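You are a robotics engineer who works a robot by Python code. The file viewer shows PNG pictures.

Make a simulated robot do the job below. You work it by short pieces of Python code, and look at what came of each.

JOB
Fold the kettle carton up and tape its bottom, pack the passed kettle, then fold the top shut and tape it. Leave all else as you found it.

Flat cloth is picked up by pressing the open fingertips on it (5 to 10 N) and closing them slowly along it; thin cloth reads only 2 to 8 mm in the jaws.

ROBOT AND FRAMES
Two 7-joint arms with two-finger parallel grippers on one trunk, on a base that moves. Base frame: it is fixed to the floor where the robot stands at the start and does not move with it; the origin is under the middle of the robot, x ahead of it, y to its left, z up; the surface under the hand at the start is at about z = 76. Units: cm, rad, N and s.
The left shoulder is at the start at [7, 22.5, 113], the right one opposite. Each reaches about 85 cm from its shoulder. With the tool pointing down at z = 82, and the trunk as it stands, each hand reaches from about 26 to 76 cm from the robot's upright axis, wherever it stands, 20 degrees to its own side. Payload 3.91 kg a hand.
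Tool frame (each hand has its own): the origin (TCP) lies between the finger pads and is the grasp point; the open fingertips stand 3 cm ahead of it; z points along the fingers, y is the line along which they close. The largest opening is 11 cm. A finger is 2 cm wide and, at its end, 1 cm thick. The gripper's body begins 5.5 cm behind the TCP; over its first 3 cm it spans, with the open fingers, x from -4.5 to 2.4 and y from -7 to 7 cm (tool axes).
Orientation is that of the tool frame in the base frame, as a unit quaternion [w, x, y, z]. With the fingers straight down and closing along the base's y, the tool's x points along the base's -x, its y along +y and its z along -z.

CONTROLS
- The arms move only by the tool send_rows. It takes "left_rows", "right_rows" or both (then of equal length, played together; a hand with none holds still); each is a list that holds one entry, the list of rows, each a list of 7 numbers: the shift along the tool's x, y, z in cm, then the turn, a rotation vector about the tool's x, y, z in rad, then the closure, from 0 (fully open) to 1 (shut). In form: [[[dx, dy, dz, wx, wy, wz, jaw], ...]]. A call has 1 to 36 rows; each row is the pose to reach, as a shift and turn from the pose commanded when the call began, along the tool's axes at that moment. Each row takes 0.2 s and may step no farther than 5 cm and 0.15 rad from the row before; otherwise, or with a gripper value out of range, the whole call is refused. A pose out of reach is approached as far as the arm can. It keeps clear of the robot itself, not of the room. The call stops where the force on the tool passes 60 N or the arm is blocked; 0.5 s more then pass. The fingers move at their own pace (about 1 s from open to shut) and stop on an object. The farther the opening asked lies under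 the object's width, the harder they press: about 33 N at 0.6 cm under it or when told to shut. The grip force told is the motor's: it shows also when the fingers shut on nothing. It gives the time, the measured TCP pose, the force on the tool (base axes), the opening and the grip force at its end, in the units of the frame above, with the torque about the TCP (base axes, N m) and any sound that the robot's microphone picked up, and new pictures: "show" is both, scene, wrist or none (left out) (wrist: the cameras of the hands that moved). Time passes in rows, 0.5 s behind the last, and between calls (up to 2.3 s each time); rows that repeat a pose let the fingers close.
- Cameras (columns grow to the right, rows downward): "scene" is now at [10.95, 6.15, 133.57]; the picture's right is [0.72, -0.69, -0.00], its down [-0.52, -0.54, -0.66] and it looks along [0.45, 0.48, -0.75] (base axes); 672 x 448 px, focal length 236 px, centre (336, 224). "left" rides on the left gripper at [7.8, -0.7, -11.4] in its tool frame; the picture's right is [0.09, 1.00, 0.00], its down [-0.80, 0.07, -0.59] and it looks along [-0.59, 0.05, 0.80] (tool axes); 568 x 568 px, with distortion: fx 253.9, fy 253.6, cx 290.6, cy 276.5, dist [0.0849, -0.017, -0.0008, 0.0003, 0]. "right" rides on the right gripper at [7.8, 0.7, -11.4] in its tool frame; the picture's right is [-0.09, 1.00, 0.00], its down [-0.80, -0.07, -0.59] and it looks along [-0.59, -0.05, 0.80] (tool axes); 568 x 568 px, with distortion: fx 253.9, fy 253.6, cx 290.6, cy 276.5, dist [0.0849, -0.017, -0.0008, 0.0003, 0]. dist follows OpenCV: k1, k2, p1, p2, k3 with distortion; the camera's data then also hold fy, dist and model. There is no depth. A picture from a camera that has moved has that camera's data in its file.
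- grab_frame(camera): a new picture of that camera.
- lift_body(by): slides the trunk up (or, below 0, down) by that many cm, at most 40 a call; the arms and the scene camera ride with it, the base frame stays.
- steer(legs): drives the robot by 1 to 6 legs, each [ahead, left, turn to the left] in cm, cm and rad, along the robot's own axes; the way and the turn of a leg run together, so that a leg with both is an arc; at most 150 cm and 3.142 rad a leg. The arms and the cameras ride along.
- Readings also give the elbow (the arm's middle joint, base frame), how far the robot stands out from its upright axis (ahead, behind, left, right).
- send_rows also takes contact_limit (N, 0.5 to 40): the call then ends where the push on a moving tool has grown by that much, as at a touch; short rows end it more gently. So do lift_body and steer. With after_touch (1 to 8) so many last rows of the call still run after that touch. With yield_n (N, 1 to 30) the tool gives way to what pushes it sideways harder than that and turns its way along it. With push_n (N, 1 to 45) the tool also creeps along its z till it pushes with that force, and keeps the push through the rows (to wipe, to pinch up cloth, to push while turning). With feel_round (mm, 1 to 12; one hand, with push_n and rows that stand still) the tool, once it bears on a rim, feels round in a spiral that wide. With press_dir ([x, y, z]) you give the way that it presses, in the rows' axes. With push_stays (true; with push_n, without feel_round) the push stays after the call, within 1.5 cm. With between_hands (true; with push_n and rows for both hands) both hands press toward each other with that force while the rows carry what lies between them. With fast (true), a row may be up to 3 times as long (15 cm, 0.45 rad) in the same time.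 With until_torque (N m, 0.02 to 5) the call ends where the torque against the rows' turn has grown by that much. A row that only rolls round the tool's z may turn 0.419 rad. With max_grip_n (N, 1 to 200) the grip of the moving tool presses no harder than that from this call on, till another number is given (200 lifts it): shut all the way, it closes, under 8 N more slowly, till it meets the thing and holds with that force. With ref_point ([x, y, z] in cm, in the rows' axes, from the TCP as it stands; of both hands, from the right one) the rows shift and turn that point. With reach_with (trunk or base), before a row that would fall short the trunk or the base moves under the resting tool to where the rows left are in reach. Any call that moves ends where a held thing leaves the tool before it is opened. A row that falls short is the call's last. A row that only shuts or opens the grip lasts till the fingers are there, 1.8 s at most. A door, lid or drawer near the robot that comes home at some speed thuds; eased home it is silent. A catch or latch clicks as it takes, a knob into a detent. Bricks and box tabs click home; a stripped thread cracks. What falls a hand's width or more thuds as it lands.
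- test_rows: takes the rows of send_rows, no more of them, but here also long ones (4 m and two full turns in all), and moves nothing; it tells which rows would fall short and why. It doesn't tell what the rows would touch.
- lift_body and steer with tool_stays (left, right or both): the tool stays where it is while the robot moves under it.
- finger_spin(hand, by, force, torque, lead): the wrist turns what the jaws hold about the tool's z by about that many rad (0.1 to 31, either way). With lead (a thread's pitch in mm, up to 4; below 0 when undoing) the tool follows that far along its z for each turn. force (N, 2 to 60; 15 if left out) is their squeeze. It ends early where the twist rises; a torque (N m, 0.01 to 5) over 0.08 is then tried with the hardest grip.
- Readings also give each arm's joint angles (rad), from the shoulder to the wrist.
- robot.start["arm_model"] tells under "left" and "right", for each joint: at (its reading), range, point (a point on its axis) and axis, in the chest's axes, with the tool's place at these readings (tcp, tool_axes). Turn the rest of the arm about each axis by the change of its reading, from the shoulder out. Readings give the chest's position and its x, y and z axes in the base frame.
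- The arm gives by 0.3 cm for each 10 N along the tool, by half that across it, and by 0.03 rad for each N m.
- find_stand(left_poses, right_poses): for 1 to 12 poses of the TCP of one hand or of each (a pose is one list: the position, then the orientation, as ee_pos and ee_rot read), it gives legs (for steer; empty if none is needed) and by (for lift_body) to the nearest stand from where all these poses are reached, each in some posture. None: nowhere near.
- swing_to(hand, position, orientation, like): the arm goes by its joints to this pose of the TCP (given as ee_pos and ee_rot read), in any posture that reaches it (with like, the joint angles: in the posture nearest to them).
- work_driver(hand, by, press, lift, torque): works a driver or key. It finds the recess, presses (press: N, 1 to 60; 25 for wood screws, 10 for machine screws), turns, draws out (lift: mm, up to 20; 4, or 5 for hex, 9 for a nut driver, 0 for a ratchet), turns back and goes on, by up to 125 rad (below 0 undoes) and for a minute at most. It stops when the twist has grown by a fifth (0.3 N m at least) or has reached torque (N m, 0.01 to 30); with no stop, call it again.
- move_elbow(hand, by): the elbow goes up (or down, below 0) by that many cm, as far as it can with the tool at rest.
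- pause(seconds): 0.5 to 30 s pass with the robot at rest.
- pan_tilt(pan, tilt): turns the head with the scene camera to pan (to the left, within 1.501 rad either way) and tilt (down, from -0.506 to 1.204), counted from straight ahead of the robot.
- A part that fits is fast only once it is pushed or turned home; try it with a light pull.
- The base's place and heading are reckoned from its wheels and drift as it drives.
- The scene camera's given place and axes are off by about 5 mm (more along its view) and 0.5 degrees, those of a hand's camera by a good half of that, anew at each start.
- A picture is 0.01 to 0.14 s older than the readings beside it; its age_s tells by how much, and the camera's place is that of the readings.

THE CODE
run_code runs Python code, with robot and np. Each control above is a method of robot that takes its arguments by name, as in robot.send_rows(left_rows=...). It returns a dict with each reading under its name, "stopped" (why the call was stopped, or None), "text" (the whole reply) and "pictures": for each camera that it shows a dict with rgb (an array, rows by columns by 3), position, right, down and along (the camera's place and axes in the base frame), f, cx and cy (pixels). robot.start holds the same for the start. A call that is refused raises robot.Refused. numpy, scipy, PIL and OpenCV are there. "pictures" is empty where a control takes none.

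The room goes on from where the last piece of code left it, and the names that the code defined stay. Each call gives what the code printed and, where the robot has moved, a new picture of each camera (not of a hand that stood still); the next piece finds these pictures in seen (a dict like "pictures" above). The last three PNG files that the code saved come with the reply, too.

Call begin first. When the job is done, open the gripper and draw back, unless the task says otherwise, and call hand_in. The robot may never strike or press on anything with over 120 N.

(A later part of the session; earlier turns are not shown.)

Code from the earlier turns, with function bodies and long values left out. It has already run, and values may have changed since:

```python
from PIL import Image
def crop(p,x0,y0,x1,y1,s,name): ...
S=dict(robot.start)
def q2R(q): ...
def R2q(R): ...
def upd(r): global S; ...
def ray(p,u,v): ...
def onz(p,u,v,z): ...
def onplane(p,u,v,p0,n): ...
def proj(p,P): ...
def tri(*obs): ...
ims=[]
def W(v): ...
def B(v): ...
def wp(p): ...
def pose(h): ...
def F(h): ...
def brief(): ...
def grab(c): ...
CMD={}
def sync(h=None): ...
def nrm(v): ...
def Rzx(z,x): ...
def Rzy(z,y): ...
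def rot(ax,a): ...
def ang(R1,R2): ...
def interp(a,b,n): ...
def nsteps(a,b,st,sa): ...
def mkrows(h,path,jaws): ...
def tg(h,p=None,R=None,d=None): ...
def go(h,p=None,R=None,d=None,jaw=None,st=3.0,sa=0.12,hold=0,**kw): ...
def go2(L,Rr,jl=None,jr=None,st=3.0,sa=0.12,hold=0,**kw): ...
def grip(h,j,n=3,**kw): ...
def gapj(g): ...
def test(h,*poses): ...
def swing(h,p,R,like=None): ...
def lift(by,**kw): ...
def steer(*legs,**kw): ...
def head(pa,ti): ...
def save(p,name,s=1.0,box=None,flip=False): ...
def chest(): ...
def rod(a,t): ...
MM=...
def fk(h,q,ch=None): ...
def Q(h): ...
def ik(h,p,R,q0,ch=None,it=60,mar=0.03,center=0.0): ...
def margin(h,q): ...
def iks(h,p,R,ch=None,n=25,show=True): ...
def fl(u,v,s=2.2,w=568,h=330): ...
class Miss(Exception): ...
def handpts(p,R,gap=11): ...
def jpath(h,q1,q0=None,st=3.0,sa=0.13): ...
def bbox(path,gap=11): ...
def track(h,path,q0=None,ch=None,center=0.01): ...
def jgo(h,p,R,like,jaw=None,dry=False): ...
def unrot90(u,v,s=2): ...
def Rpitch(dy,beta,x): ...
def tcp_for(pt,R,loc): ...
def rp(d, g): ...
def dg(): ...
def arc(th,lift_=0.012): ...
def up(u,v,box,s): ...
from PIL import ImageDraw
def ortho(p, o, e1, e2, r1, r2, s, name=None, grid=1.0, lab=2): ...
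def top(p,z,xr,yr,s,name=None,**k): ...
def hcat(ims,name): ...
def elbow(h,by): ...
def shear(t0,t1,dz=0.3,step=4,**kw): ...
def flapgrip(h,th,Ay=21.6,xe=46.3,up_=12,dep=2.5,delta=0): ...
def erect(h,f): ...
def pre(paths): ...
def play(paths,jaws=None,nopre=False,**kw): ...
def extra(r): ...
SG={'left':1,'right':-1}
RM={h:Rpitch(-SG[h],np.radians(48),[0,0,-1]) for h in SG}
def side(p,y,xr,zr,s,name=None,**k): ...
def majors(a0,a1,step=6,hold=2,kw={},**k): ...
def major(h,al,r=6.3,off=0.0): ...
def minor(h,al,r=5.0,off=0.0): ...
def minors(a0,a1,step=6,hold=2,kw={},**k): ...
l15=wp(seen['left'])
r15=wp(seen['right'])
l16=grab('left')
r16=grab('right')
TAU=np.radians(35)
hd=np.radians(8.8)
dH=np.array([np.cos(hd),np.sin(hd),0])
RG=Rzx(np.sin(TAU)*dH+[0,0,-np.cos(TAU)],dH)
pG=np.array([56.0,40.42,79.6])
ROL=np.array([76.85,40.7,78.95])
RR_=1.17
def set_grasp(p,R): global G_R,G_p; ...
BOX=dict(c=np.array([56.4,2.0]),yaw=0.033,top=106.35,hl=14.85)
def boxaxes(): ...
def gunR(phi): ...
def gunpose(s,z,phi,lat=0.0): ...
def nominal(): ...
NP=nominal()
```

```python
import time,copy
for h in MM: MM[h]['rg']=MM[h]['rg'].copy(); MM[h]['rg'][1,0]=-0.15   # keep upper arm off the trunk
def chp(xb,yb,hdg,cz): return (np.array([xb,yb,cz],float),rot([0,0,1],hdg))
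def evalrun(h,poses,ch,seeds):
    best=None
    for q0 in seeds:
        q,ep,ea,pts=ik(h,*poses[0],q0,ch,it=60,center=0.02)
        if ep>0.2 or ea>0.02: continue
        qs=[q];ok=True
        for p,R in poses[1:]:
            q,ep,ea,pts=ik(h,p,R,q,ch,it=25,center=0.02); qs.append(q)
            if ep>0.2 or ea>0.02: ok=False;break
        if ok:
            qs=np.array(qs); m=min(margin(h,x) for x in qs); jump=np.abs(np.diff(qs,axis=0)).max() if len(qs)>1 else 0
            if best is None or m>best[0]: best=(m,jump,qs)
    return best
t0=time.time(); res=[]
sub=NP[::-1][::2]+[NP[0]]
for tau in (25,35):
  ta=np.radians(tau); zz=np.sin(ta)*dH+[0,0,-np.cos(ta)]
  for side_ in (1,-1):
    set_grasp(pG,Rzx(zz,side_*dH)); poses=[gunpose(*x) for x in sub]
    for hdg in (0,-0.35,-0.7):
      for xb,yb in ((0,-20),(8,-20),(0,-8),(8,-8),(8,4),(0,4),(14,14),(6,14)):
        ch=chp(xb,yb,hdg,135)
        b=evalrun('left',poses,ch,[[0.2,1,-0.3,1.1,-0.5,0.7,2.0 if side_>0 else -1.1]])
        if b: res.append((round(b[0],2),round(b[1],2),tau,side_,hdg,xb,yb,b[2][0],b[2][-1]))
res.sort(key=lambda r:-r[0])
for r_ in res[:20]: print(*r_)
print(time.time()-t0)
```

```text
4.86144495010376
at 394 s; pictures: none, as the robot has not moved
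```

```python
ta=np.radians(35); zz=np.sin(ta)*dH+[0,0,-np.cos(ta)]; set_grasp(pG,Rzx(zz,-dH))
L=BOX['hl']; T=BOX['top']
keys=[(-L-RR_,T-6,-35),(-L,T+RR_,-10),(0,T+RR_,10),(L,T+RR_,45),(L+RR_,T-7,70),(L+RR_,T-7,25)]
for cfg in ((0,-12,-0.35,142),(8,-8,-0.7,142)):
    print(cfg)
    for k in keys:
        p,R=gunpose(*k); o=iks('left',p,R,chp(*cfg),n=14,show=False)
        print(np.array(k),p,R[:,2],[(x[0],round(x[1],2)) for x in o[:2]])
```

```text
(0, -12, -0.35, 142)
[-16.02 100.35 -35.  ] [ 56.67 -25.76 117.59] [ 0.81  0.28 -0.51] [(array([ 0.91,  0.27, -1.18,  1.6 , -0.34, -1.89, -1.76]), 0.12), (array([ 1.16,  0.28, -1.66,  1.55,  0.73, -1.93, -2.46]), 0.08)]
[-14.85 107.52 -10.  ] [ 56.35 -16.21 128.1 ] [ 0.82  0.04 -0.57] [(array([ 0.63,  0.53, -0.7 ,  2.13, -0.13, -1.8 , -1.99]), 0.21), (array([ 0.84,  0.66, -1.03,  2.12,  0.45, -1.81, -2.29]), 0.19)]
[  0.   107.52  10.  ] [ 55.62   5.87 128.  ] [ 0.82 -0.16 -0.54] [(array([-0.28,  1.05,  0.61,  2.41, -1.23, -0.74, -0.79]), 0.1), (array([ 0.14, -0.  ,  0.19,  2.42,  1.09, -1.58,  2.41]), 0.09)]
[ 14.85 107.52  45.  ] [ 54.77  31.75 122.07] [ 0.83 -0.44 -0.34] [(array([ 0.45,  2.1 , -1.59,  1.76,  0.85,  0.36, -0.34]), 0.47), (array([ 1.24,  2.19, -1.86,  1.82,  0.22,  0.51, -0.67]), 0.37)]
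[16.02 99.35 70.  ] [ 54.57  37.67 106.22] [ 0.84 -0.54 -0.11] [(array([-0.56,  1.13, -0.31,  0.85,  1.04,  0.89,  0.05]), 0.43), (array([-0.73,  0.91,  0.49,  1.07, -0.2 ,  1.04, -0.92]), 0.42)]
[16.02 99.35 25.  ] [ 54.92  27.05 118.13] [ 0.83 -0.29 -0.48] [(array([ 0.12,  2.15, -1.34,  1.97,  0.74,  0.03, -0.67]), 0.42), (array([ 1.11,  2.15, -1.8 ,  2.  ,  0.16,  0.14, -0.98]), 0.42)]
(8, -8, -0.7, 142)
[-16.02 100.35 -35.  ] [ 56.67 -25.76 117.59] [ 0.81  0.28 -0.51] []
[-14.85 107.52 -10.  ] [ 56.35 -16.21 128.1 ] [ 0.82  0.04 -0.57] [(array([ 2.54,  0.23, -2.38,  2.43, -1.44, -0.15,  1.03]), 0.03)]
[  0.   107.52  10.  ] [ 55.62   5.87 128.  ] [ 0.82 -0.16 -0.54] []
[ 14.85 107.52  45.  ] [ 54.77  31.75 122.07] [ 0.83 -0.44 -0.34] [(array([-0.87,  0.1 ,  1.75,  1.88, -1.32,  0.42, -1.48]), 0.14), (array([ 0.84,  2.53, -2.39,  1.92,  1.06,  0.54, -0.46]), 0.04)]
[16.02 99.35 70.  ] [ 54.57  37.67 106.22] [ 0.84 -0.54 -0.11] [(array([-0.94,  0.4 ,  1.22,  1.01, -1.21,  1.02, -1.76]), 0.21), (array([-1.11,  0.37,  1.  ,  1.2 , -0.59,  1.16, -1.28]), 0.04)]
[16.02 99.35 25.  ] [ 54.92  27.05 118.13] [ 0.83 -0.29 -0.48] [(array([ 0.62,  2.42, -2.33,  2.16,  1.02,  0.2 , -0.91]), 0.14), (array([-0.75, -0.05,  1.7 ,  2.13, -1.3 ,  0.09, -1.71]), 0.1)]
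at 394 s; pictures: none, as the robot has not moved
```

```python
def holdpose(xc,yc,yaw,pitch,z,cam=-1):
    # both fingertips' lower edges at height z, centred on (xc,yc)
    d=np.array([np.cos(yaw)*np.cos(pitch),np.sin(yaw)*np.cos(pitch),-np.sin(pitch)])
    R=Rzx(d,[0,0,cam]); return np.array([xc,yc,z])-R@np.array([-cam,0,3]),R
HP=[holdpose(56.2,9,0.6,0.45,106.3),holdpose(50,4,0.15,0.45,106.3)]
sub=[(L+RR_,T-7,25),(L+RR_,T-7,50),(L+RR_,T-7,68),(L+RR_,T,68),(L,T+RR_,45),(7,T+RR_,28),(0,T+RR_,12),(-7,T+RR_,0),(-L,T+RR_,-10),(-L-RR_,T,-28),(-L-RR_,T-6,-28)]
t0=time.time(); res=[]
for tau in (25,35):
  ta=np.radians(tau); zz=np.sin(ta)*dH+[0,0,-np.cos(ta)]
  for side_ in (-1,1):
    set_grasp(pG,Rzx(zz,side_*dH)); poses=[gunpose(*x) for x in sub]
    for hdg in (-0.2,0,0.2):
      for xb in (-18,-13,-8,-3):
       for yb in (-24,-18,-12,-6):
        for cz in (130,141):
          ch=chp(xb,yb,hdg,cz)
          hb=evalrun('right',HP,ch,[[0.5,0.3,-0.5,1.2,0,-0.5,0.3]])
          if not hb: continue
          b=evalrun('left',poses,ch,[[0.5,1,-0.6,1.1,-0.3,0.5,2.0 if side_>0 else -1.1]])
          if b: res.append((round(min(b[0],hb[0]),2),round(hb[0],2),round(b[1],2),tau,side_,hdg,xb,yb,cz,b[2][2],b[2][-1]))
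res.sort(key=lambda r:-r[0])
for r_ in res[:25]: print(*r_)
print(time.time()-t0)
```

```text
0.07 0.07 0.85 25 -1 -0.2 -3 -6 141 [-0.04  1.37 -0.97  1.3   0.93  0.35 -0.2 ] [ 1.15  0.05 -1.43  1.35 -0.31 -1.65 -1.61]
0.06 0.06 0.52 25 -1 0 -8 -12 141 [ 0.35  0.96 -0.57  0.92 -0.02  0.72 -0.8 ] [ 1.23 -0.07 -1.5   1.17 -0.34 -1.4  -1.61]
0.06 0.06 0.52 25 1 0 -8 -12 141 [ 0.32  0.9  -0.38  0.91 -0.25  0.71  2.14] [ 1.18 -0.06 -1.5   1.19 -0.09 -1.41  1.29]
0.05 0.05 0.56 25 -1 0 -3 -12 141 [ 0.11  1.09 -0.54  1.13  0.21  0.68 -0.64] [ 1.17 -0.01 -1.49  1.37 -0.33 -1.55 -1.61]
0.05 0.05 0.57 25 1 0 -3 -12 141 [ 0.03  1.01 -0.29  1.13 -0.05  0.69  2.29] [ 1.16 -0.   -1.52  1.38 -0.12 -1.55  1.35]
0.04 0.04 0.7 25 -1 -0.2 -8 -6 141 [-0.03  1.24 -0.7   1.19  0.64  0.47 -0.34] [ 1.2   0.02 -1.43  1.17 -0.32 -1.51 -1.61]
0.04 0.04 0.7 25 -1 0.2 -8 -24 130 [ 1.15  0.64 -1.31  0.12  0.    1.14 -0.52] [ 1.58 -0.05 -1.49  1.28 -1.12 -1.1  -0.95]
0.04 0.04 0.46 25 -1 0.2 -3 -24 130 [ 0.88  0.96 -0.87  0.69 -0.38  0.9  -0.87] [ 1.83 -0.1  -1.73  1.45 -1.37 -0.88 -0.41]
0.04 0.04 0.51 25 -1 0.2 -3 -18 141 [ 0.69  0.81 -0.82  0.65 -0.22  0.89 -0.94] [ 1.22 -0.08 -1.55  1.37 -0.4  -1.42 -1.57]
0.04 0.04 0.79 25 1 -0.2 -8 -6 141 [-0.17  1.17 -0.43  1.22  0.48  0.52  2.68] [ 1.18  0.03 -1.45  1.19 -0.1  -1.51  1.34]
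0.04 0.08 0.92 25 1 0 -8 -12 130 [ 0.17  1.08 -0.18  1.25 -0.28  0.54  2.32] [ 1.24 -0.06 -1.24  1.28 -0.3  -1.53  1.24]
0.04 0.04 0.71 25 1 0.2 -8 -24 130 [ 1.15  0.64 -1.31  0.12 -0.    1.14  2.61] [ 1.31  0.01 -1.24  1.38 -0.73 -1.35  1.58]
0.04 0.04 0.53 25 1 0.2 -3 -18 141 [ 0.69  0.78 -0.72  0.62 -0.38  0.88  2.05] [ 1.18 -0.06 -1.56  1.38 -0.13 -1.43  1.32]
0.04 0.04 1.29 35 -1 -0.2 -8 -6 141 [ 0.08  1.23 -0.75  1.07  0.55  0.72 -0.32] [ 1.15 -0.07 -1.19  1.06 -0.58 -1.54 -1.55]
0.03 0.08 1.37 25 -1 0 -8 -12 130 [ 0.27  1.21 -0.5   1.26  0.02  0.56 -0.58] [ 1.26 -0.07 -1.22  1.26 -0.44 -1.52 -1.78]
0.03 0.03 0.72 25 -1 0 -3 -18 130 [ 0.3   1.39 -0.82  1.18  0.43  0.67 -0.26] [ 1.99 -0.12 -1.93  1.48 -1.44 -0.68 -0.12]
0.03 0.07 1.28 25 1 -0.2 -3 -6 141 [-0.06  1.37 -0.94  1.3   0.92  0.35  2.93] [ 1.15  0.06 -1.46  1.36 -0.17 -1.65  1.43]
0.03 0.04 0.45 25 1 0.2 -3 -24 130 [ 0.89  0.93 -0.78  0.64 -0.53  0.89  2.12] [ 1.64 -0.06 -1.52  1.43 -1.44 -1.09  2.57]
0.03 0.04 1.32 35 1 -0.2 -8 -6 141 [-0.06  1.18 -0.49  1.1   0.36  0.75  2.67] [ 1.13 -0.05 -1.2   1.08 -0.46 -1.55  1.48]
18.30790376663208
at 394 s; pictures: none, as the robot has not moved
```

```python
def spheres(h,q,ch):
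    p,R,pts,_=fk(h,q,ch); out=[]
    for a,b,r,n in ((pts[1],pts[3],5.5,5),(pts[3],pts[4],4.8,6),(pts[4],pts[6],4.5,4)):
        out+=[np.r_[a+(b-a)*f,r] for f in np.linspace(0,1,n)]
    for l,r in (([0,0,-9],3),([0,4.5,-8],3),([0,-4.5,-8],3),([-3,0,-8],2.5),([8.3,0,-12.5],3),([4.5,0,-14],2),([0,0,-2],2),([0,0,1.5],1.5)): out.append(np.r_[p+R@np.array(l,float),r])
    return np.array(out)
def sdist(A,Bs): return float((np.linalg.norm(A[:,None,:3]-Bs[None,:,:3],axis=2)-A[:,None,3]-Bs[None,:,3]).min())
HP=[holdpose(56.5,-2,0.7,0.45,106.3),holdpose(50,-3,0.3,0.45,106.3)]
t0=time.time(); res=[]
for tau in (25,35):
  ta=np.radians(tau); zz=np.sin(ta)*dH+[0,0,-np.cos(ta)]
  for side_ in (-1,):
    set_grasp(pG,Rzx(zz,side_*dH)); poses=[gunpose(*x) for x in sub]
    for hdg in (-0.3,-0.15,0,0.15):
      for xb in (-13,-9,-5,-1,3):
       for yb in (-28,-23,-18,-13,-8):
        for cz in (128,135,142):
          ch=chp(xb,yb,hdg,cz)
          hb=evalrun('right',HP,ch,[[0.5,0.3,-0.5,1.2,0,-0.5,0.3]])
          if not hb or hb[0]<0.1: continue
          b=evalrun('left',poses,ch,[[0.5,1,-0.6,1.1,-0.3,0.5,-1.1]])
          if b:
            d1=min(sdist(spheres('left',q,ch),spheres('right',hb[2][0],ch)) for q in b[2][-3:]); d2=min(sdist(spheres('left',q,ch),spheres('right',hb[2][1],ch)) for q in b[2][:-2])
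            res.append((round(min(b[0],hb[0]),2),round(hb[0],2),round(b[1],2),round(d1,1),round(d2,1),tau,hdg,xb,yb,cz,b[2][2],b[2][-1]))
res.sort(key=lambda r:-r[0])
for r_ in res[:25]: print(*r_)
print(time.time()-t0)
```

```text
0.25 0.26 0.67 1.6 6.9 25 0 -5 -18 135 [ 0.28  1.16 -0.56  1.    0.08  0.78 -0.59] [ 1.16  0.16 -1.29  1.55 -0.46 -1.56 -1.69]
0.21 0.21 0.5 1.6 10.3 25 0 -9 -18 135 [ 0.52  1.04 -0.61  0.8  -0.17  0.82 -0.79] [ 1.24  0.12 -1.31  1.38 -0.55 -1.44 -1.59]
0.21 0.21 0.56 1.6 10.3 25 0 -5 -18 142 [ 0.4   0.97 -0.6   0.71 -0.04  0.92 -0.8 ] [ 1.18  0.16 -1.51  1.48 -0.33 -1.48 -1.6 ]
0.21 0.21 0.7 1.9 10.3 25 0 -1 -18 142 [ 0.17  1.06 -0.55  0.9   0.2   0.88 -0.62] [ 1.14  0.2  -1.51  1.62 -0.33 -1.59 -1.59]
0.2 0.2 0.75 1.4 10.3 25 -0.15 -5 -13 142 [ 0.01  1.17 -0.66  0.98  0.61  0.69 -0.31] [ 1.15  0.21 -1.46  1.48 -0.32 -1.57 -1.6 ]
0.2 0.4 0.8 1.4 10.3 25 -0.15 -1 -8 142 [-0.07  1.32 -0.89  1.25  0.88  0.44 -0.24] [ 1.13  0.06 -1.48  1.42 -0.3  -1.67 -1.59]
0.19 0.33 0.72 1.2 10.3 25 -0.15 -5 -8 142 [-0.05  1.21 -0.68  1.18  0.63  0.54 -0.37] [ 1.17  0.04 -1.47  1.29 -0.3  -1.56 -1.6 ]
0.19 0.24 0.77 1.7 10.3 25 -0.15 -1 -13 142 [-0.05  1.26 -0.86  1.05  0.9   0.58 -0.13] [ 1.11  0.22 -1.46  1.6  -0.31 -1.68 -1.58]
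0.18 0.18 0.66 1.3 10.3 25 0 -9 -18 142 [ 0.7   0.83 -0.82  0.38 -0.07  1.02 -0.81] [ 1.22  0.12 -1.51  1.32 -0.34 -1.37 -1.6 ]
0.18 0.36 0.62 1.6 10.3 25 0 -1 -13 142 [ 0.06  1.11 -0.56  1.12  0.3   0.71 -0.59] [ 1.15  0.03 -1.52  1.46 -0.3  -1.59 -1.6 ]
0.18 0.25 0.59 2.4 10.3 25 0.15 3 -18 142 [ 0.29  1.01 -0.6   0.97 -0.03  0.86 -0.81] [ 1.15  0.04 -1.58  1.61 -0.33 -1.61 -1.59]
0.17 0.17 0.77 2.4 9.9 25 0 3 -18 142 [ 0.04  1.16 -0.67  0.99  0.54  0.82 -0.37] [ 1.11  0.22 -1.53  1.73 -0.33 -1.69 -1.57]
0.17 0.33 0.78 2.0 10.3 25 0 3 -13 142 [-0.03  1.22 -0.7   1.2   0.6   0.66 -0.4 ] [ 1.12  0.05 -1.54  1.58 -0.3  -1.7  -1.59]
0.17 0.17 0.7 2.2 10.3 25 0.15 -1 -23 142 [ 0.76  0.79 -0.96  0.34 -0.06  1.14 -0.79] [ 1.19  0.16 -1.56  1.61 -0.38 -1.47 -1.55]
0.16 0.34 0.88 0.9 7.7 25 -0.15 -5 -8 135 [ 0.18  1.48 -1.05  1.37  0.79  0.36 -0.17] [ 1.18  0.04 -1.31  1.38 -0.34 -1.64 -1.73]
0.15 0.25 0.66 0.9 10.3 25 -0.15 -9 -8 142 [ 0.05  1.09 -0.52  1.07  0.33  0.62 -0.56] [ 1.2   0.   -1.47  1.14 -0.29 -1.45 -1.62]
0.15 0.36 0.55 1.3 10.3 25 0 -5 -13 142 [ 0.24  1.   -0.54  0.98  0.07  0.75 -0.75] [ 1.19  0.   -1.52  1.32 -0.31 -1.48 -1.61]
0.15 0.31 0.54 2.0 10.3 25 0.15 -1 -18 142 [ 0.5   0.91 -0.69  0.79 -0.15  0.88 -0.9 ] [ 1.18  0.01 -1.56  1.48 -0.35 -1.5  -1.58]
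0.14 0.14 0.8 1.3 10.3 25 -0.3 -5 -8 142 [-0.05  1.35 -1.09  1.08  1.1   0.32 -0.01] [ 1.12  0.25 -1.4   1.46 -0.32 -1.65 -1.58]
0.14 0.14 0.73 1.3 8.8 25 -0.15 -9 -13 135 [ 0.17  1.31 -0.78  1.08  0.56  0.6  -0.23] [ 1.2   0.17 -1.26  1.4  -0.5  -1.54 -1.63]
0.14 0.14 0.51 1.5 10.3 25 0 -13 -18 135 [ 0.82  0.9  -0.86  0.49 -0.18  0.91 -0.8 ] [ 1.31  0.06 -1.36  1.2  -0.54 -1.31 -1.57]
0.13 0.27 0.69 1.0 9.7 25 -0.15 -9 -8 135 [ 0.12  1.35 -0.77  1.27  0.56  0.45 -0.29] [ 1.24  0.01 -1.3   1.21 -0.46 -1.52 -1.63]
0.12 0.12 0.62 1.1 10.3 25 -0.15 -9 -13 142 [ 0.14  1.06 -0.51  0.87  0.27  0.78 -0.56] [ 1.18  0.17 -1.46  1.33 -0.31 -1.46 -1.62]
0.11 0.35 0.57 1.6 10.3 25 0.15 -5 -18 142 [ 0.73  0.78 -0.87  0.52 -0.16  0.95 -0.9 ] [ 1.22 -0.04 -1.57  1.32 -0.36 -1.38 -1.58]
0.11 0.11 0.57 2.7 10.3 25 0.15 3 -23 142 [ 0.51  0.95 -0.72  0.66 -0.14  1.04 -0.87] [ 1.15  0.2  -1.57  1.75 -0.36 -1.58 -1.56]
31.14634656906128
at 394 s; pictures: none, as the robot has not moved
```

```python
ta=np.radians(25); zz=np.sin(ta)*dH+[0,0,-np.cos(ta)]; RG=Rzx(zz,-dH)
go2((np.array([54,38,120.]),Rzx([0.8,-0.2,-1],[-1,0,0])),(np.array([50,-30,125.]),Rzx([1,0.3,-0.6],[0,0,-1])),sa=0.1)
print(Q('left'),Q('right'))
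lift(-14)
go('left',pG-RG[:,2]*14,RG,jaw=gapj(6),hold=2)
brief(); print(Q('left'),Q('right'))
k1=grab('left')
top(k1,80.5,(46,80),(34,52),26,'a.png')
```

```text
[ 0.96  1.67 -1.12  2.15 -0.72 -0.19  2.04] [ 1.06  2.01 -1.47  2.44 -0.11 -0.19  1.52]
left: p [50.33 39.43 92.02] z [ 0.42  0.06 -0.91] y [-0.15  0.99 -0.  ] F [-0.73  0.04  0.2 ] T [-0.01 -0.03  0.02] gap 5.95 grip 0.0 elb [ 17.17  54.32 126.04]
right: p [ 49.89 -30.11 111.15] z [ 0.83  0.25 -0.5 ] y [-0.29  0.96 -0.01] F [ 0.16  0.16 -0.1 ] T [-0.01  0.03  0.02] gap 10.96 grip 0.1 elb [  3.92 -48.33 135.38]
t 402.9 stopped None base [5.96 2.12] 0.013 chest z 129.56
[ 0.83  1.43 -1.25  2.   -0.83 -0.5   2.07] [ 1.05  2.02 -1.44  2.45 -0.11 -0.18  1.53]
at 403 s; pictures: scene, right, left, a.png
```

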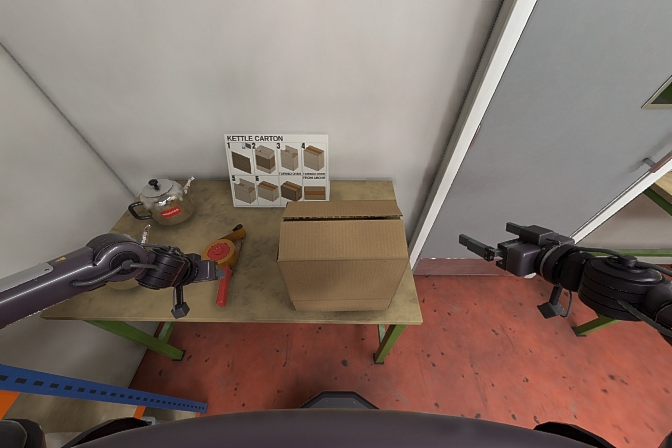

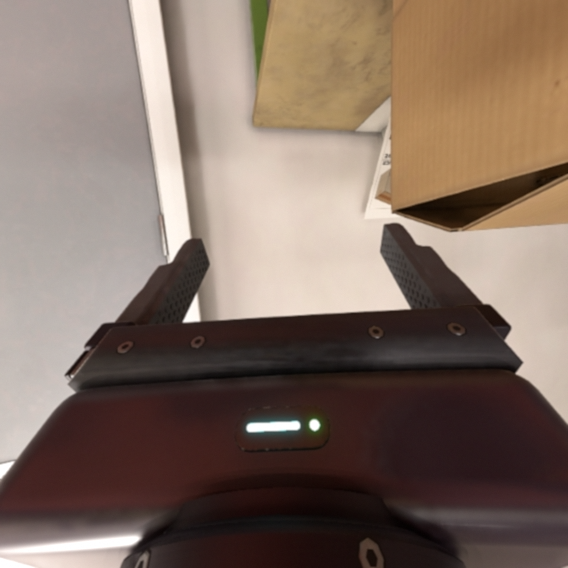

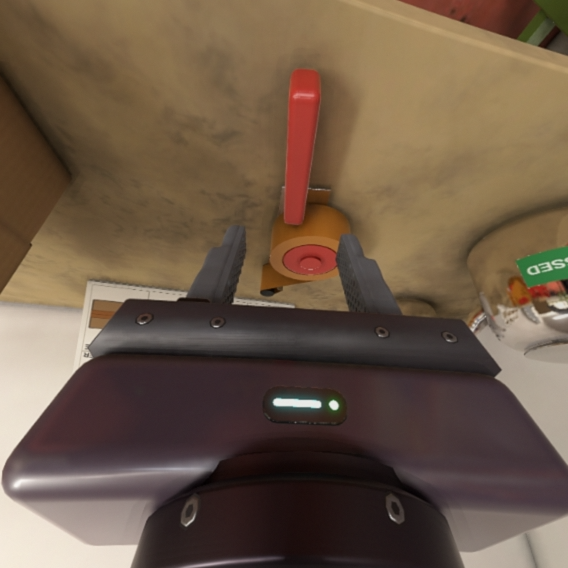

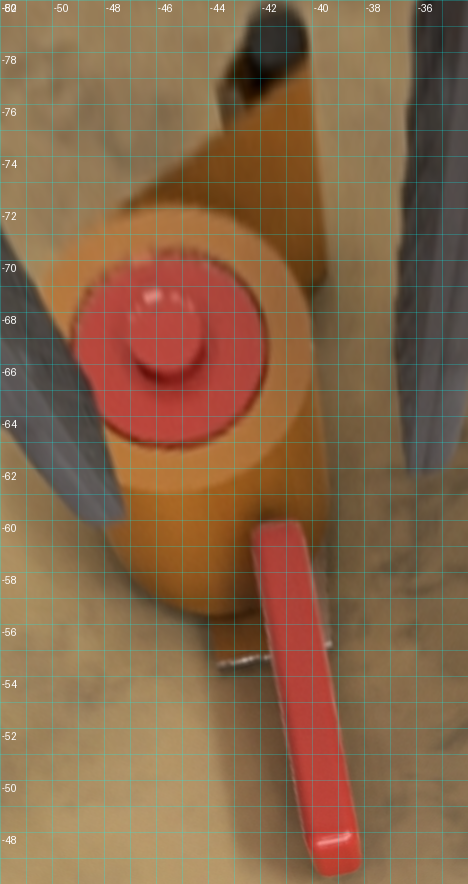

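```python
hd=np.radians(9.6); dH=np.array([np.cos(hd),np.sin(hd),0])
RG=Rzx(np.sin(ta)*dH+[0,0,-np.cos(ta)],-dH); pG=np.array([56.3,40.72,79.55]); ROL=np.array([76.75,41.1,78.95])
go('left',pG-RG[:,2]*5,RG,jaw=gapj(4.5),st=2,hold=2)
r=go('left',pG,RG,st=0.5,hold=2,contact_limit=4); brief()
k2=grab('left'); save(k2,'a.png',2,(0,0,568,330),True)
if not r['stopped']:
    grip('left',1.0,6); brief()
    GP0=pose('left'); set_grasp(*GP0)
    k3=grab('left')
    go('left',d=[0,0,5],st=1,hold=4); brief()
    k4=grab('left'); hcat([Image.fromarray(k['rgb']).crop((184,0,404,330)).resize((660,990),Image.BICUBIC).rotate(180) for k in (k3,k4)],'b.png')
```

```text
left: p [56.29 40.56 79.36] z [ 0.41  0.07 -0.91] y [-0.16  0.99  0.  ] F [-0.41  0.35 -0.8 ] T [ 0.03 -0.01 -0.03] gap 4.48 grip 0.1 elb [ 23.15  50.77 118.74]
right: p [ 49.89 -30.11 111.14] z [ 0.83  0.25 -0.5 ] y [-0.29  0.96 -0.01] F [-0.13 -0.06  0.  ] T [ 0.03  0.01 -0.01] gap 10.96 grip 0.1 elb [  3.92 -48.33 135.38]
t 407.1 stopped None base [5.96 2.12] 0.013 chest z 129.47
left: p [56.25 40.58 79.33] z [ 0.42  0.07 -0.91] y [-0.17  0.98 -0.  ] F [-0.5   0.39  0.3 ] T [ 0.01 -0.08  0.1 ] gap 2.18 grip 33.3 elb [ 23.31  50.58 118.72]
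right: p [ 49.89 -30.1  111.15] z [ 0.83  0.25 -0.5 ] y [-0.29  0.96 -0.01] F [-0.32  0.   -0.3 ] T [0.   0.01 0.02] gap 10.96 grip 0.0 elb [  3.92 -48.33 135.38]
t 408.9 stopped None base [5.96 2.12] 0.013 chest z 129.47
left: p [56.29 40.73 84.3 ] z [ 0.41  0.07 -0.91] y [-0.17  0.99  0.  ] F [ 0.23  0.66 -5.1 ] T [-0.15  0.31 -0.04] gap 2.18 grip 33.7 elb [ 22.48  52.14 121.53]
right: p [ 49.9  -30.07 111.15] z [ 0.83  0.25 -0.5 ] y [-0.29  0.96 -0.01] F [ 0.18 -0.38  0.9 ] T [-0.04 -0.02  0.05] gap 10.96 grip 0.1 elb [  3.92 -48.33 135.38]
t 410.8 stopped None base [5.96 2.12] 0.013 chest z 129.54
at 411 s; pictures: scene, left, a.png, b.png
```

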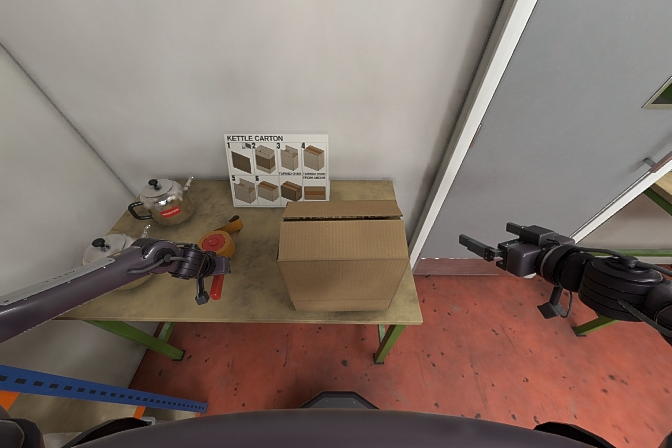

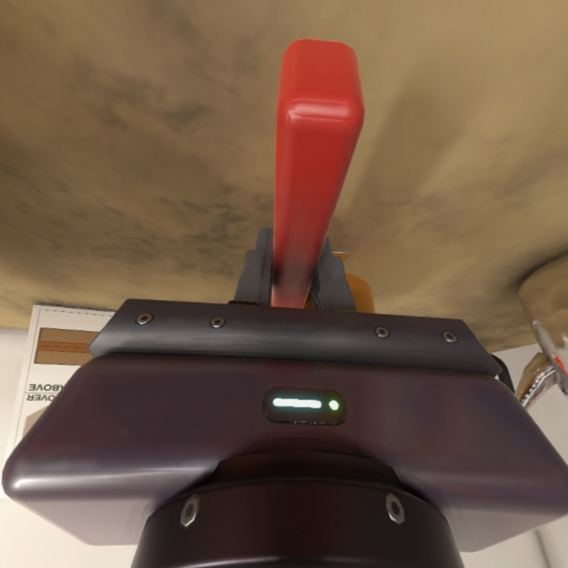

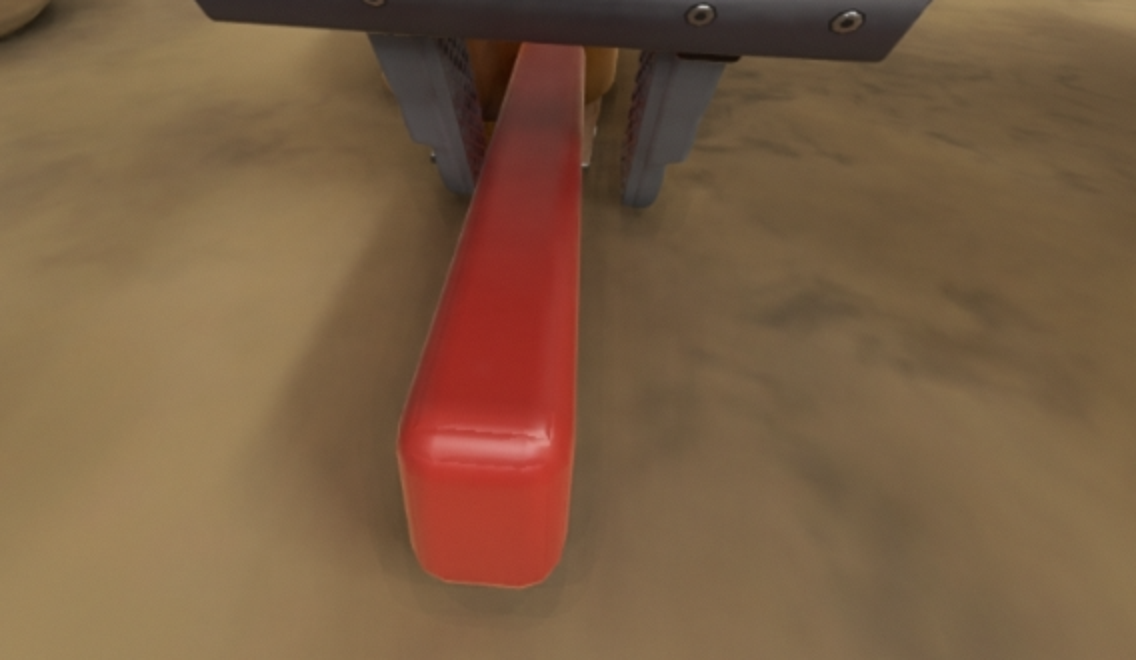

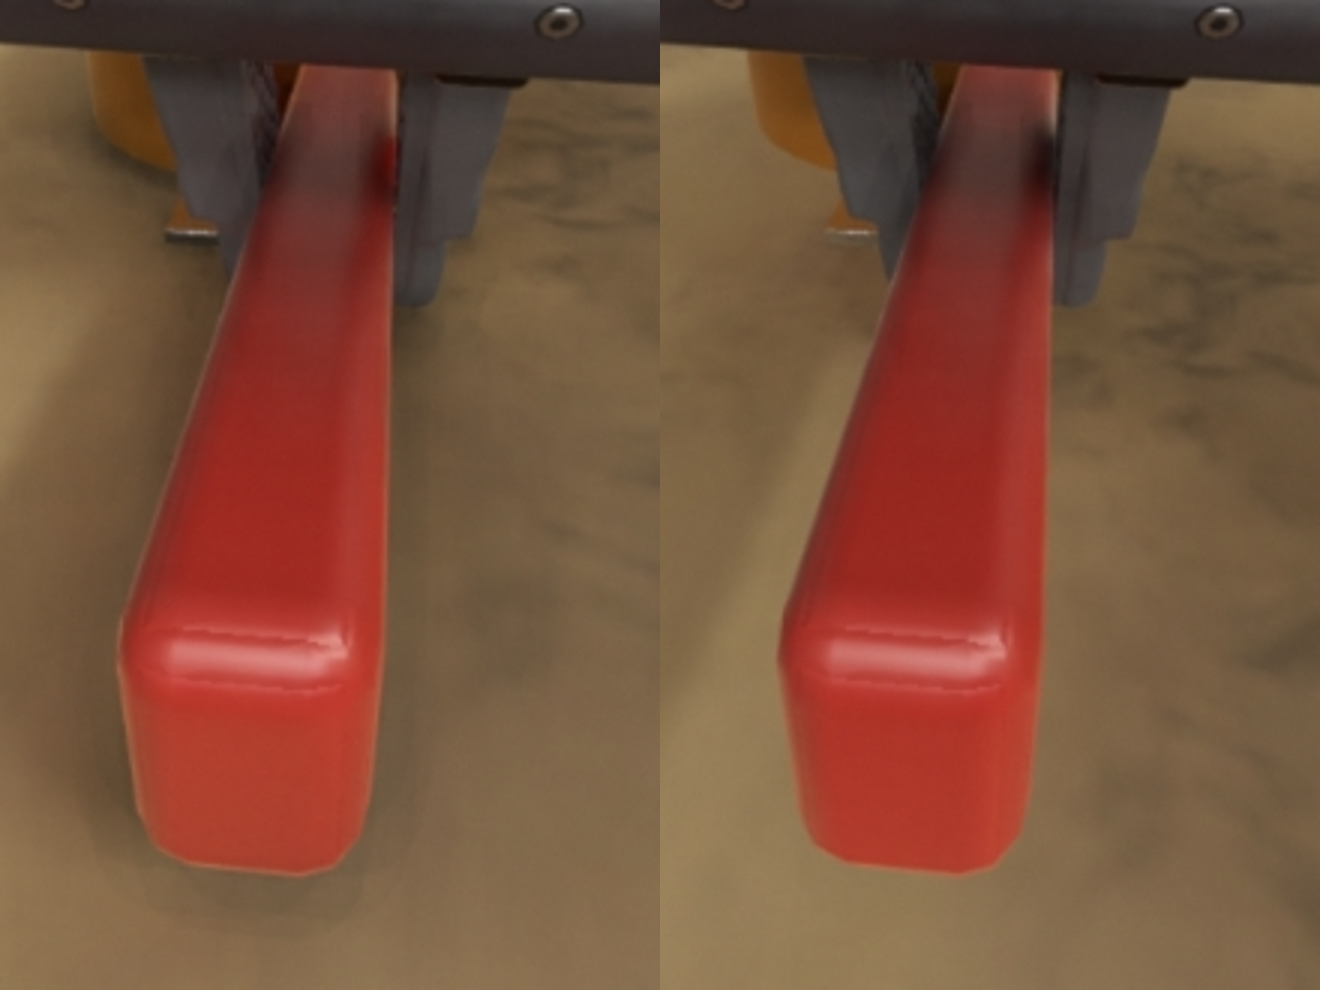

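```python
GUNPTS=np.array([[x,y,z] for x,y in [(1.17,0),(0,1.17),(0,-1.17),(-1.6,2.3),(-5.9,4.1),(-11.15,9.35),(-16.4,4.1),(-7.4,7.8),(-14.9,7.8),(-11.15,-1.2),(-28.6,-3),(-28.9,-0.8)] for z in (-2.95,2.9)])
def gun_now(pR=None):
    p,R=pR if pR is not None else pose('left'); Rg=R@G_R.T; return p-Rg@G_p,Rg
def gunbox(path):
    A=np.vstack([gun_now(x)[0]+GUNPTS@gun_now(x)[1].T for x in path]); return A.min(0),A.max(0)
lift(11)
go('left',[56,42,112],RG,st=2.5)
print(Q('left'))
b=gunpose(24,113,50); path=interp(CMD['left'],b,24); print(b[0],gunbox(path),track('left',path))
test('left',*path)
```

```text
[ 1.07  1.37 -1.14  1.88 -1.17 -0.36  2.12]
[ 54.7   42.   125.78] (array([ 46.86,  21.33, 108.84]), array([ 77.69,  51.33, 130.96])) (array([ 0.63,  1.95, -1.24,  2.12,  0.42,  0.13, -0.53]), array([0., 0.]), 0.2573605561439152)
every row is in reach
at 415 s; pictures: scene, right, left
```

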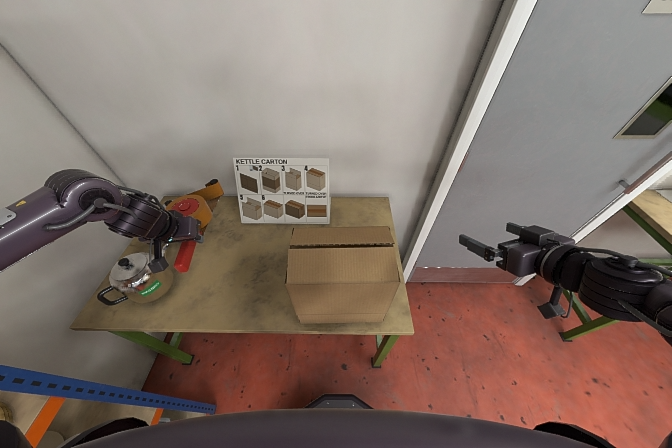

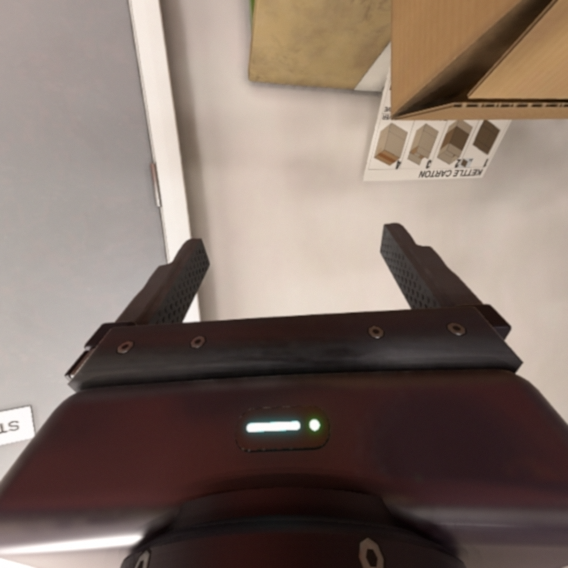

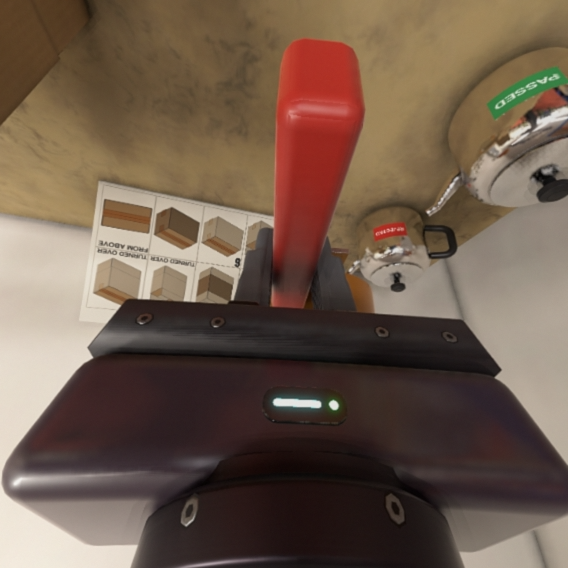

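```python
play({'left':path})
go('left',*gunpose(24,116,45),hold=2); brief(); print(Q('left'))
v0=wp(ims[0])
for uv in [(752,503),(646,311),(1008,490)]: print('other table',onz(v0,uv[0]/1.5,uv[1]/1.5,76))
print(S['stands out'])
```

```text
left: p [ 54.86  40.86 130.13] z [ 0.92 -0.32 -0.24] y [ 0.02 -0.57  0.82] F [ 0.01 -1.49 -4.  ] T [0.37 0.03 0.  ] gap 2.18 grip 32.6 elb [  4.29  53.01 148.49]
right: p [ 49.81 -29.9  122.05] z [ 0.83  0.24 -0.5 ] y [-0.28  0.96 -0.01] F [-0.31  0.64  0.  ] T [-0.   -0.01  0.04] gap 10.96 grip 0.0 elb [  4.01 -48.17 146.7 ]
t 421.7 stopped None base [5.96 2.12] 0.013 chest z 140.9
[ 0.88  2.01 -1.25  2.22  0.18  0.09 -0.56]
other table [-38.44 -34.77  76.  ]
other table [-41.07 -88.86  76.  ]
other table [-83.6  -34.06  76.  ]
[52.5, 26.5, 56.9, 56.9]
at 422 s; pictures: scene, left
```

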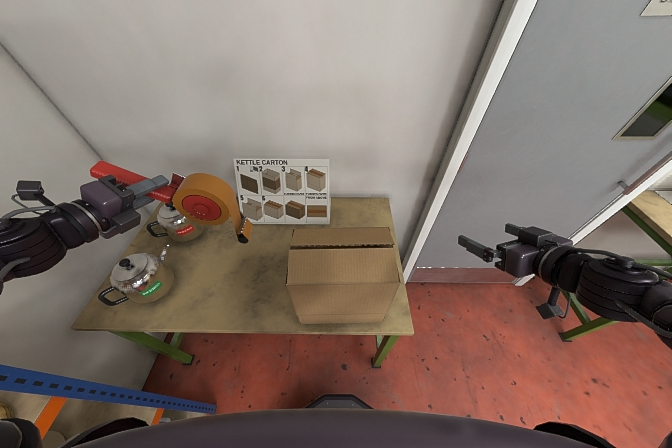

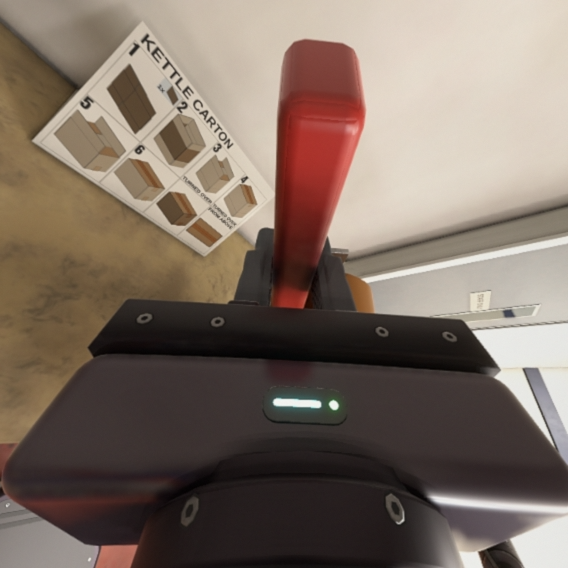

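```python
steer([-10.2,-18.9,-0.013])
go('left',*gunpose(-6,118,10),st=2.5,hold=1); print(Q('left'))
go('right',[52,-33,113],Rzx([0.25,1,-0.5],[0,0,-1]),hold=2); print(Q('right'))
brief()
s=head(0.25,0.75)
r17=grab('right')
def mark(p,pts,name,s=2,box=None,flip=False,lines=()):
    im=Image.fromarray(p['rgb']); box=box or (0,0,im.width,im.height); im=im.crop(box); im=im.resize((int(im.width*s),int(im.height*s)),Image.BICUBIC); d=ImageDraw.Draw(im)
    T=lambda P:[tuple(x) for x in (proj(p,P)+0.5-box[:2])*s]
    for u,v in (T(pts) if len(pts) else []): d.ellipse([u-2,v-2,u+2,v+2],fill=(0,255,255))
    for ln in lines:
        ln=np.array(ln); dense=np.vstack([np.linspace(a,b,8) for a,b in zip(ln[:-1],ln[1:])]); d.line(T(dense),fill=(0,255,0),width=1)
    if flip: im=im.rotate(180)
    if name: im.save(name)
    return im
def gunlines():
    c,Rg=gun_now(); a=np.linspace(0,2*np.pi,17); out=[]
    for w in (-2.45,2.45):
        out.append(c+np.stack([RR_*np.cos(a),RR_*np.sin(a),0*a+w],1)@Rg.T)
    out.append(c+np.stack([-11.15+5.25*np.cos(a),4.1+5.25*np.sin(a),0*a+2.45],1)@Rg.T)
    out.append(c+np.array([[-1.6,2.3,-2.45],[-1.6,2.3,2.45]])@Rg.T)
    return out
def boxlines(zl=85):
    t,hh=boxaxes(); c=np.r_[BOX['c'],0]; L=BOX['hl']; Wd=9.1; T=BOX['top']; out=[]
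    cs=[c+a*L*t+b*Wd*hh for a,b in ((1,1),(1,-1),(-1,-1),(-1,1),(1,1))]
    out.append([x+[0,0,T] for x in cs]); out+=[[x+[0,0,T],x+[0,0,zl]] for x in cs[:4]]
    out.append([c+L*t+[0,0,T],c-L*t+[0,0,T]]); return out
mark(r17,[],'a.png',2.4,(0,0,568,330),True,gunlines()+boxlines())
mark(s,[],'b.png',4,(220,90,500,330),False,gunlines()+boxlines())
```

```text
[ 1.27  0.89 -0.84  2.04 -1.18 -0.81 -0.64]
[ 1.16  1.05 -1.46  1.54 -0.51  0.64  0.89]
left: p [ 56.41   0.12 138.01] z [ 0.91 -0.12 -0.4 ] y [ 0.03 -0.94  0.35] F [ 0.18 -0.38 -4.3 ] T [0.2  0.02 0.01] gap 2.18 grip 32.9 elb [ 22.08  28.97 136.47]
right: p [ 52.12 -32.9  112.86] z [ 0.22  0.87 -0.44] y [-0.97  0.24  0.  ] F [ 0.51  0.56 -0.2 ] T [-0.01  0.03 -0.03] gap 10.96 grip 0.0 elb [ 17.95 -64.11 134.85]
t 429.6 stopped None base [ -3.67 -16.68] 0.002 chest z 140.88
at 431 s; pictures: scene, right, left, a.png, b.png
```

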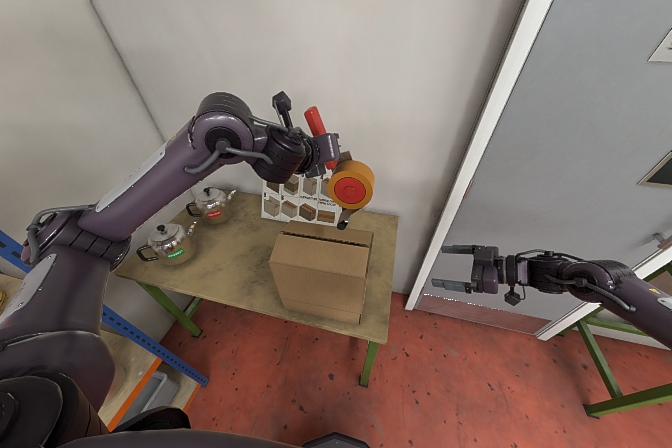

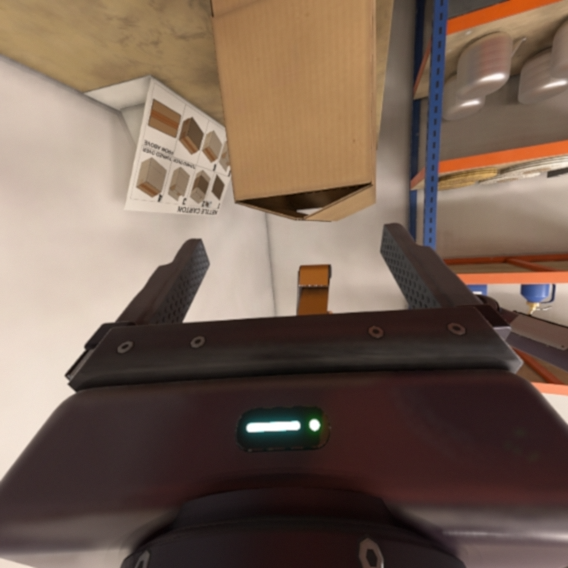

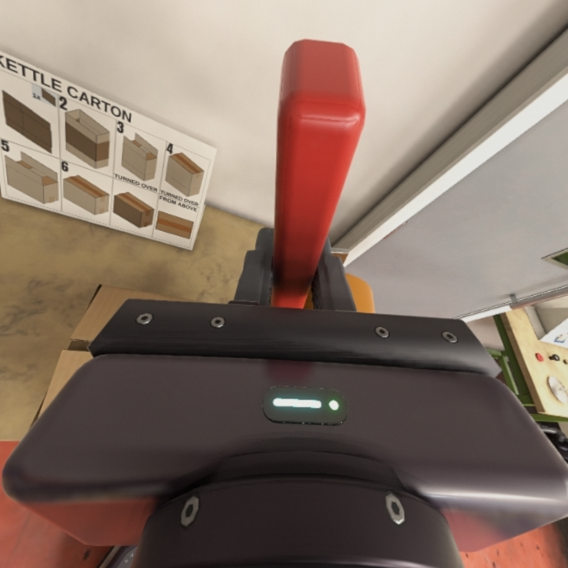

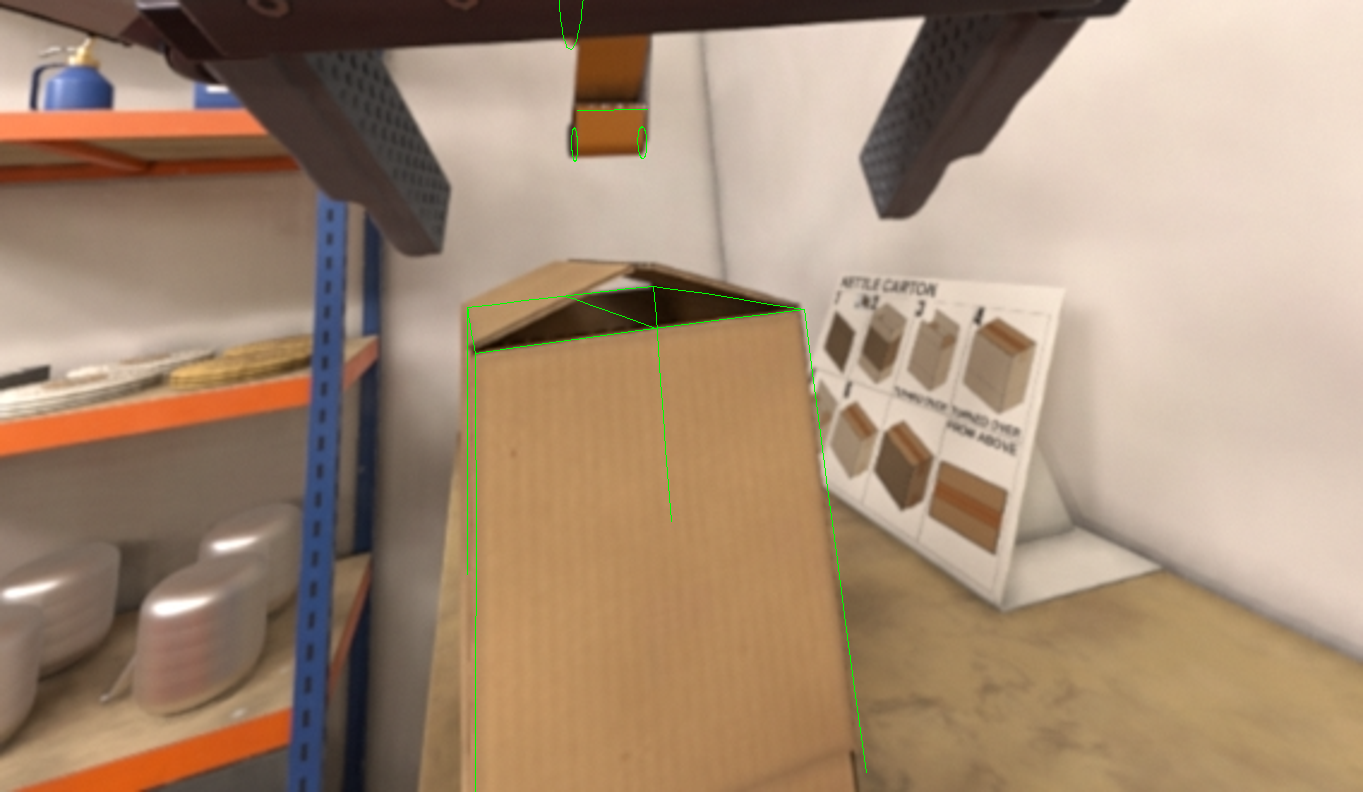

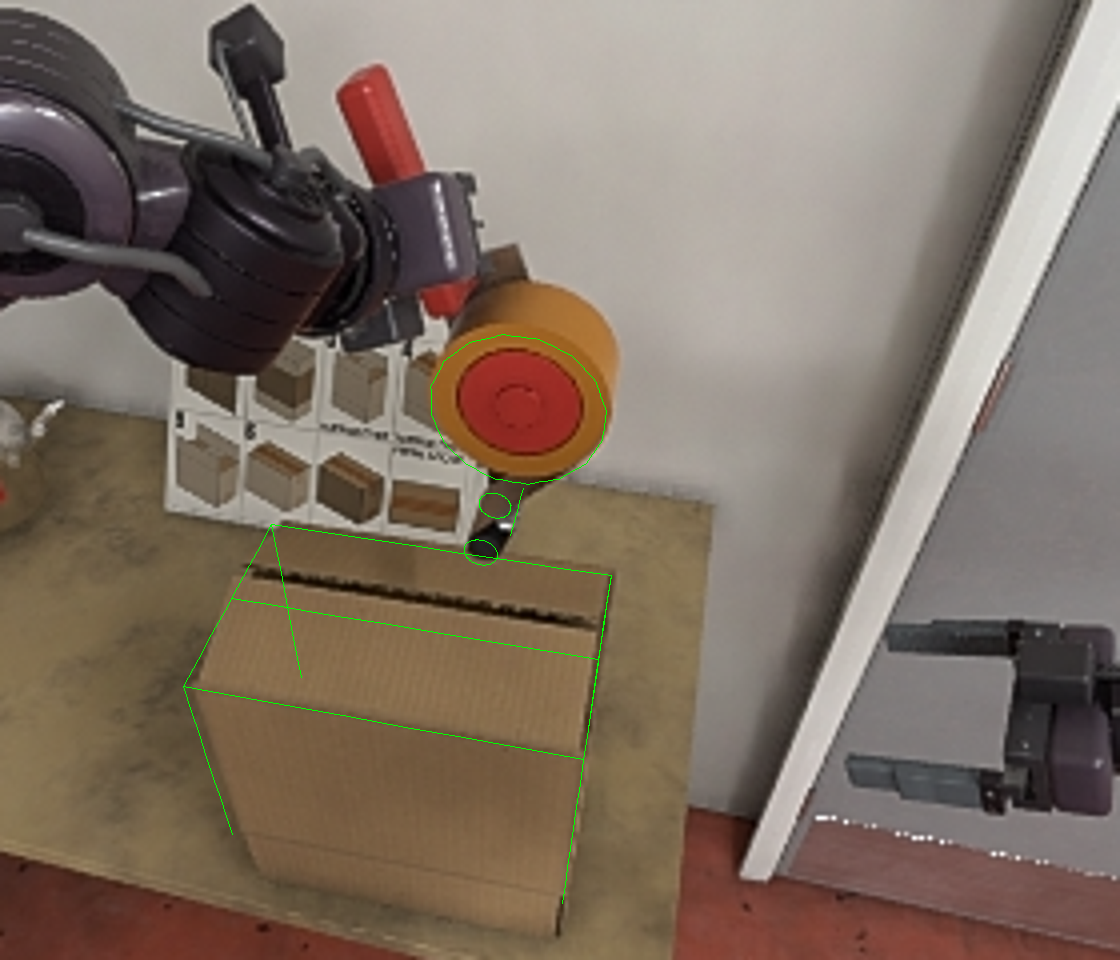

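```python
go('right',[38,-25,112],Rzx([1,0.7,-0.6],[0,0,-1]))
go('right',[38,-2,110],Rzx([1,0.15,-0.7],[0,0,-1]),hold=2); print(Q('right'))
r18=grab('right')
mark(r18,[],'a.png',2.4,(0,0,568,330),True,gunlines()+boxlines())
```

```text
[ 1.03 -0.08 -2.01  1.66  1.32 -1.61  0.61]
at 435 s; pictures: scene, right, a.png
```

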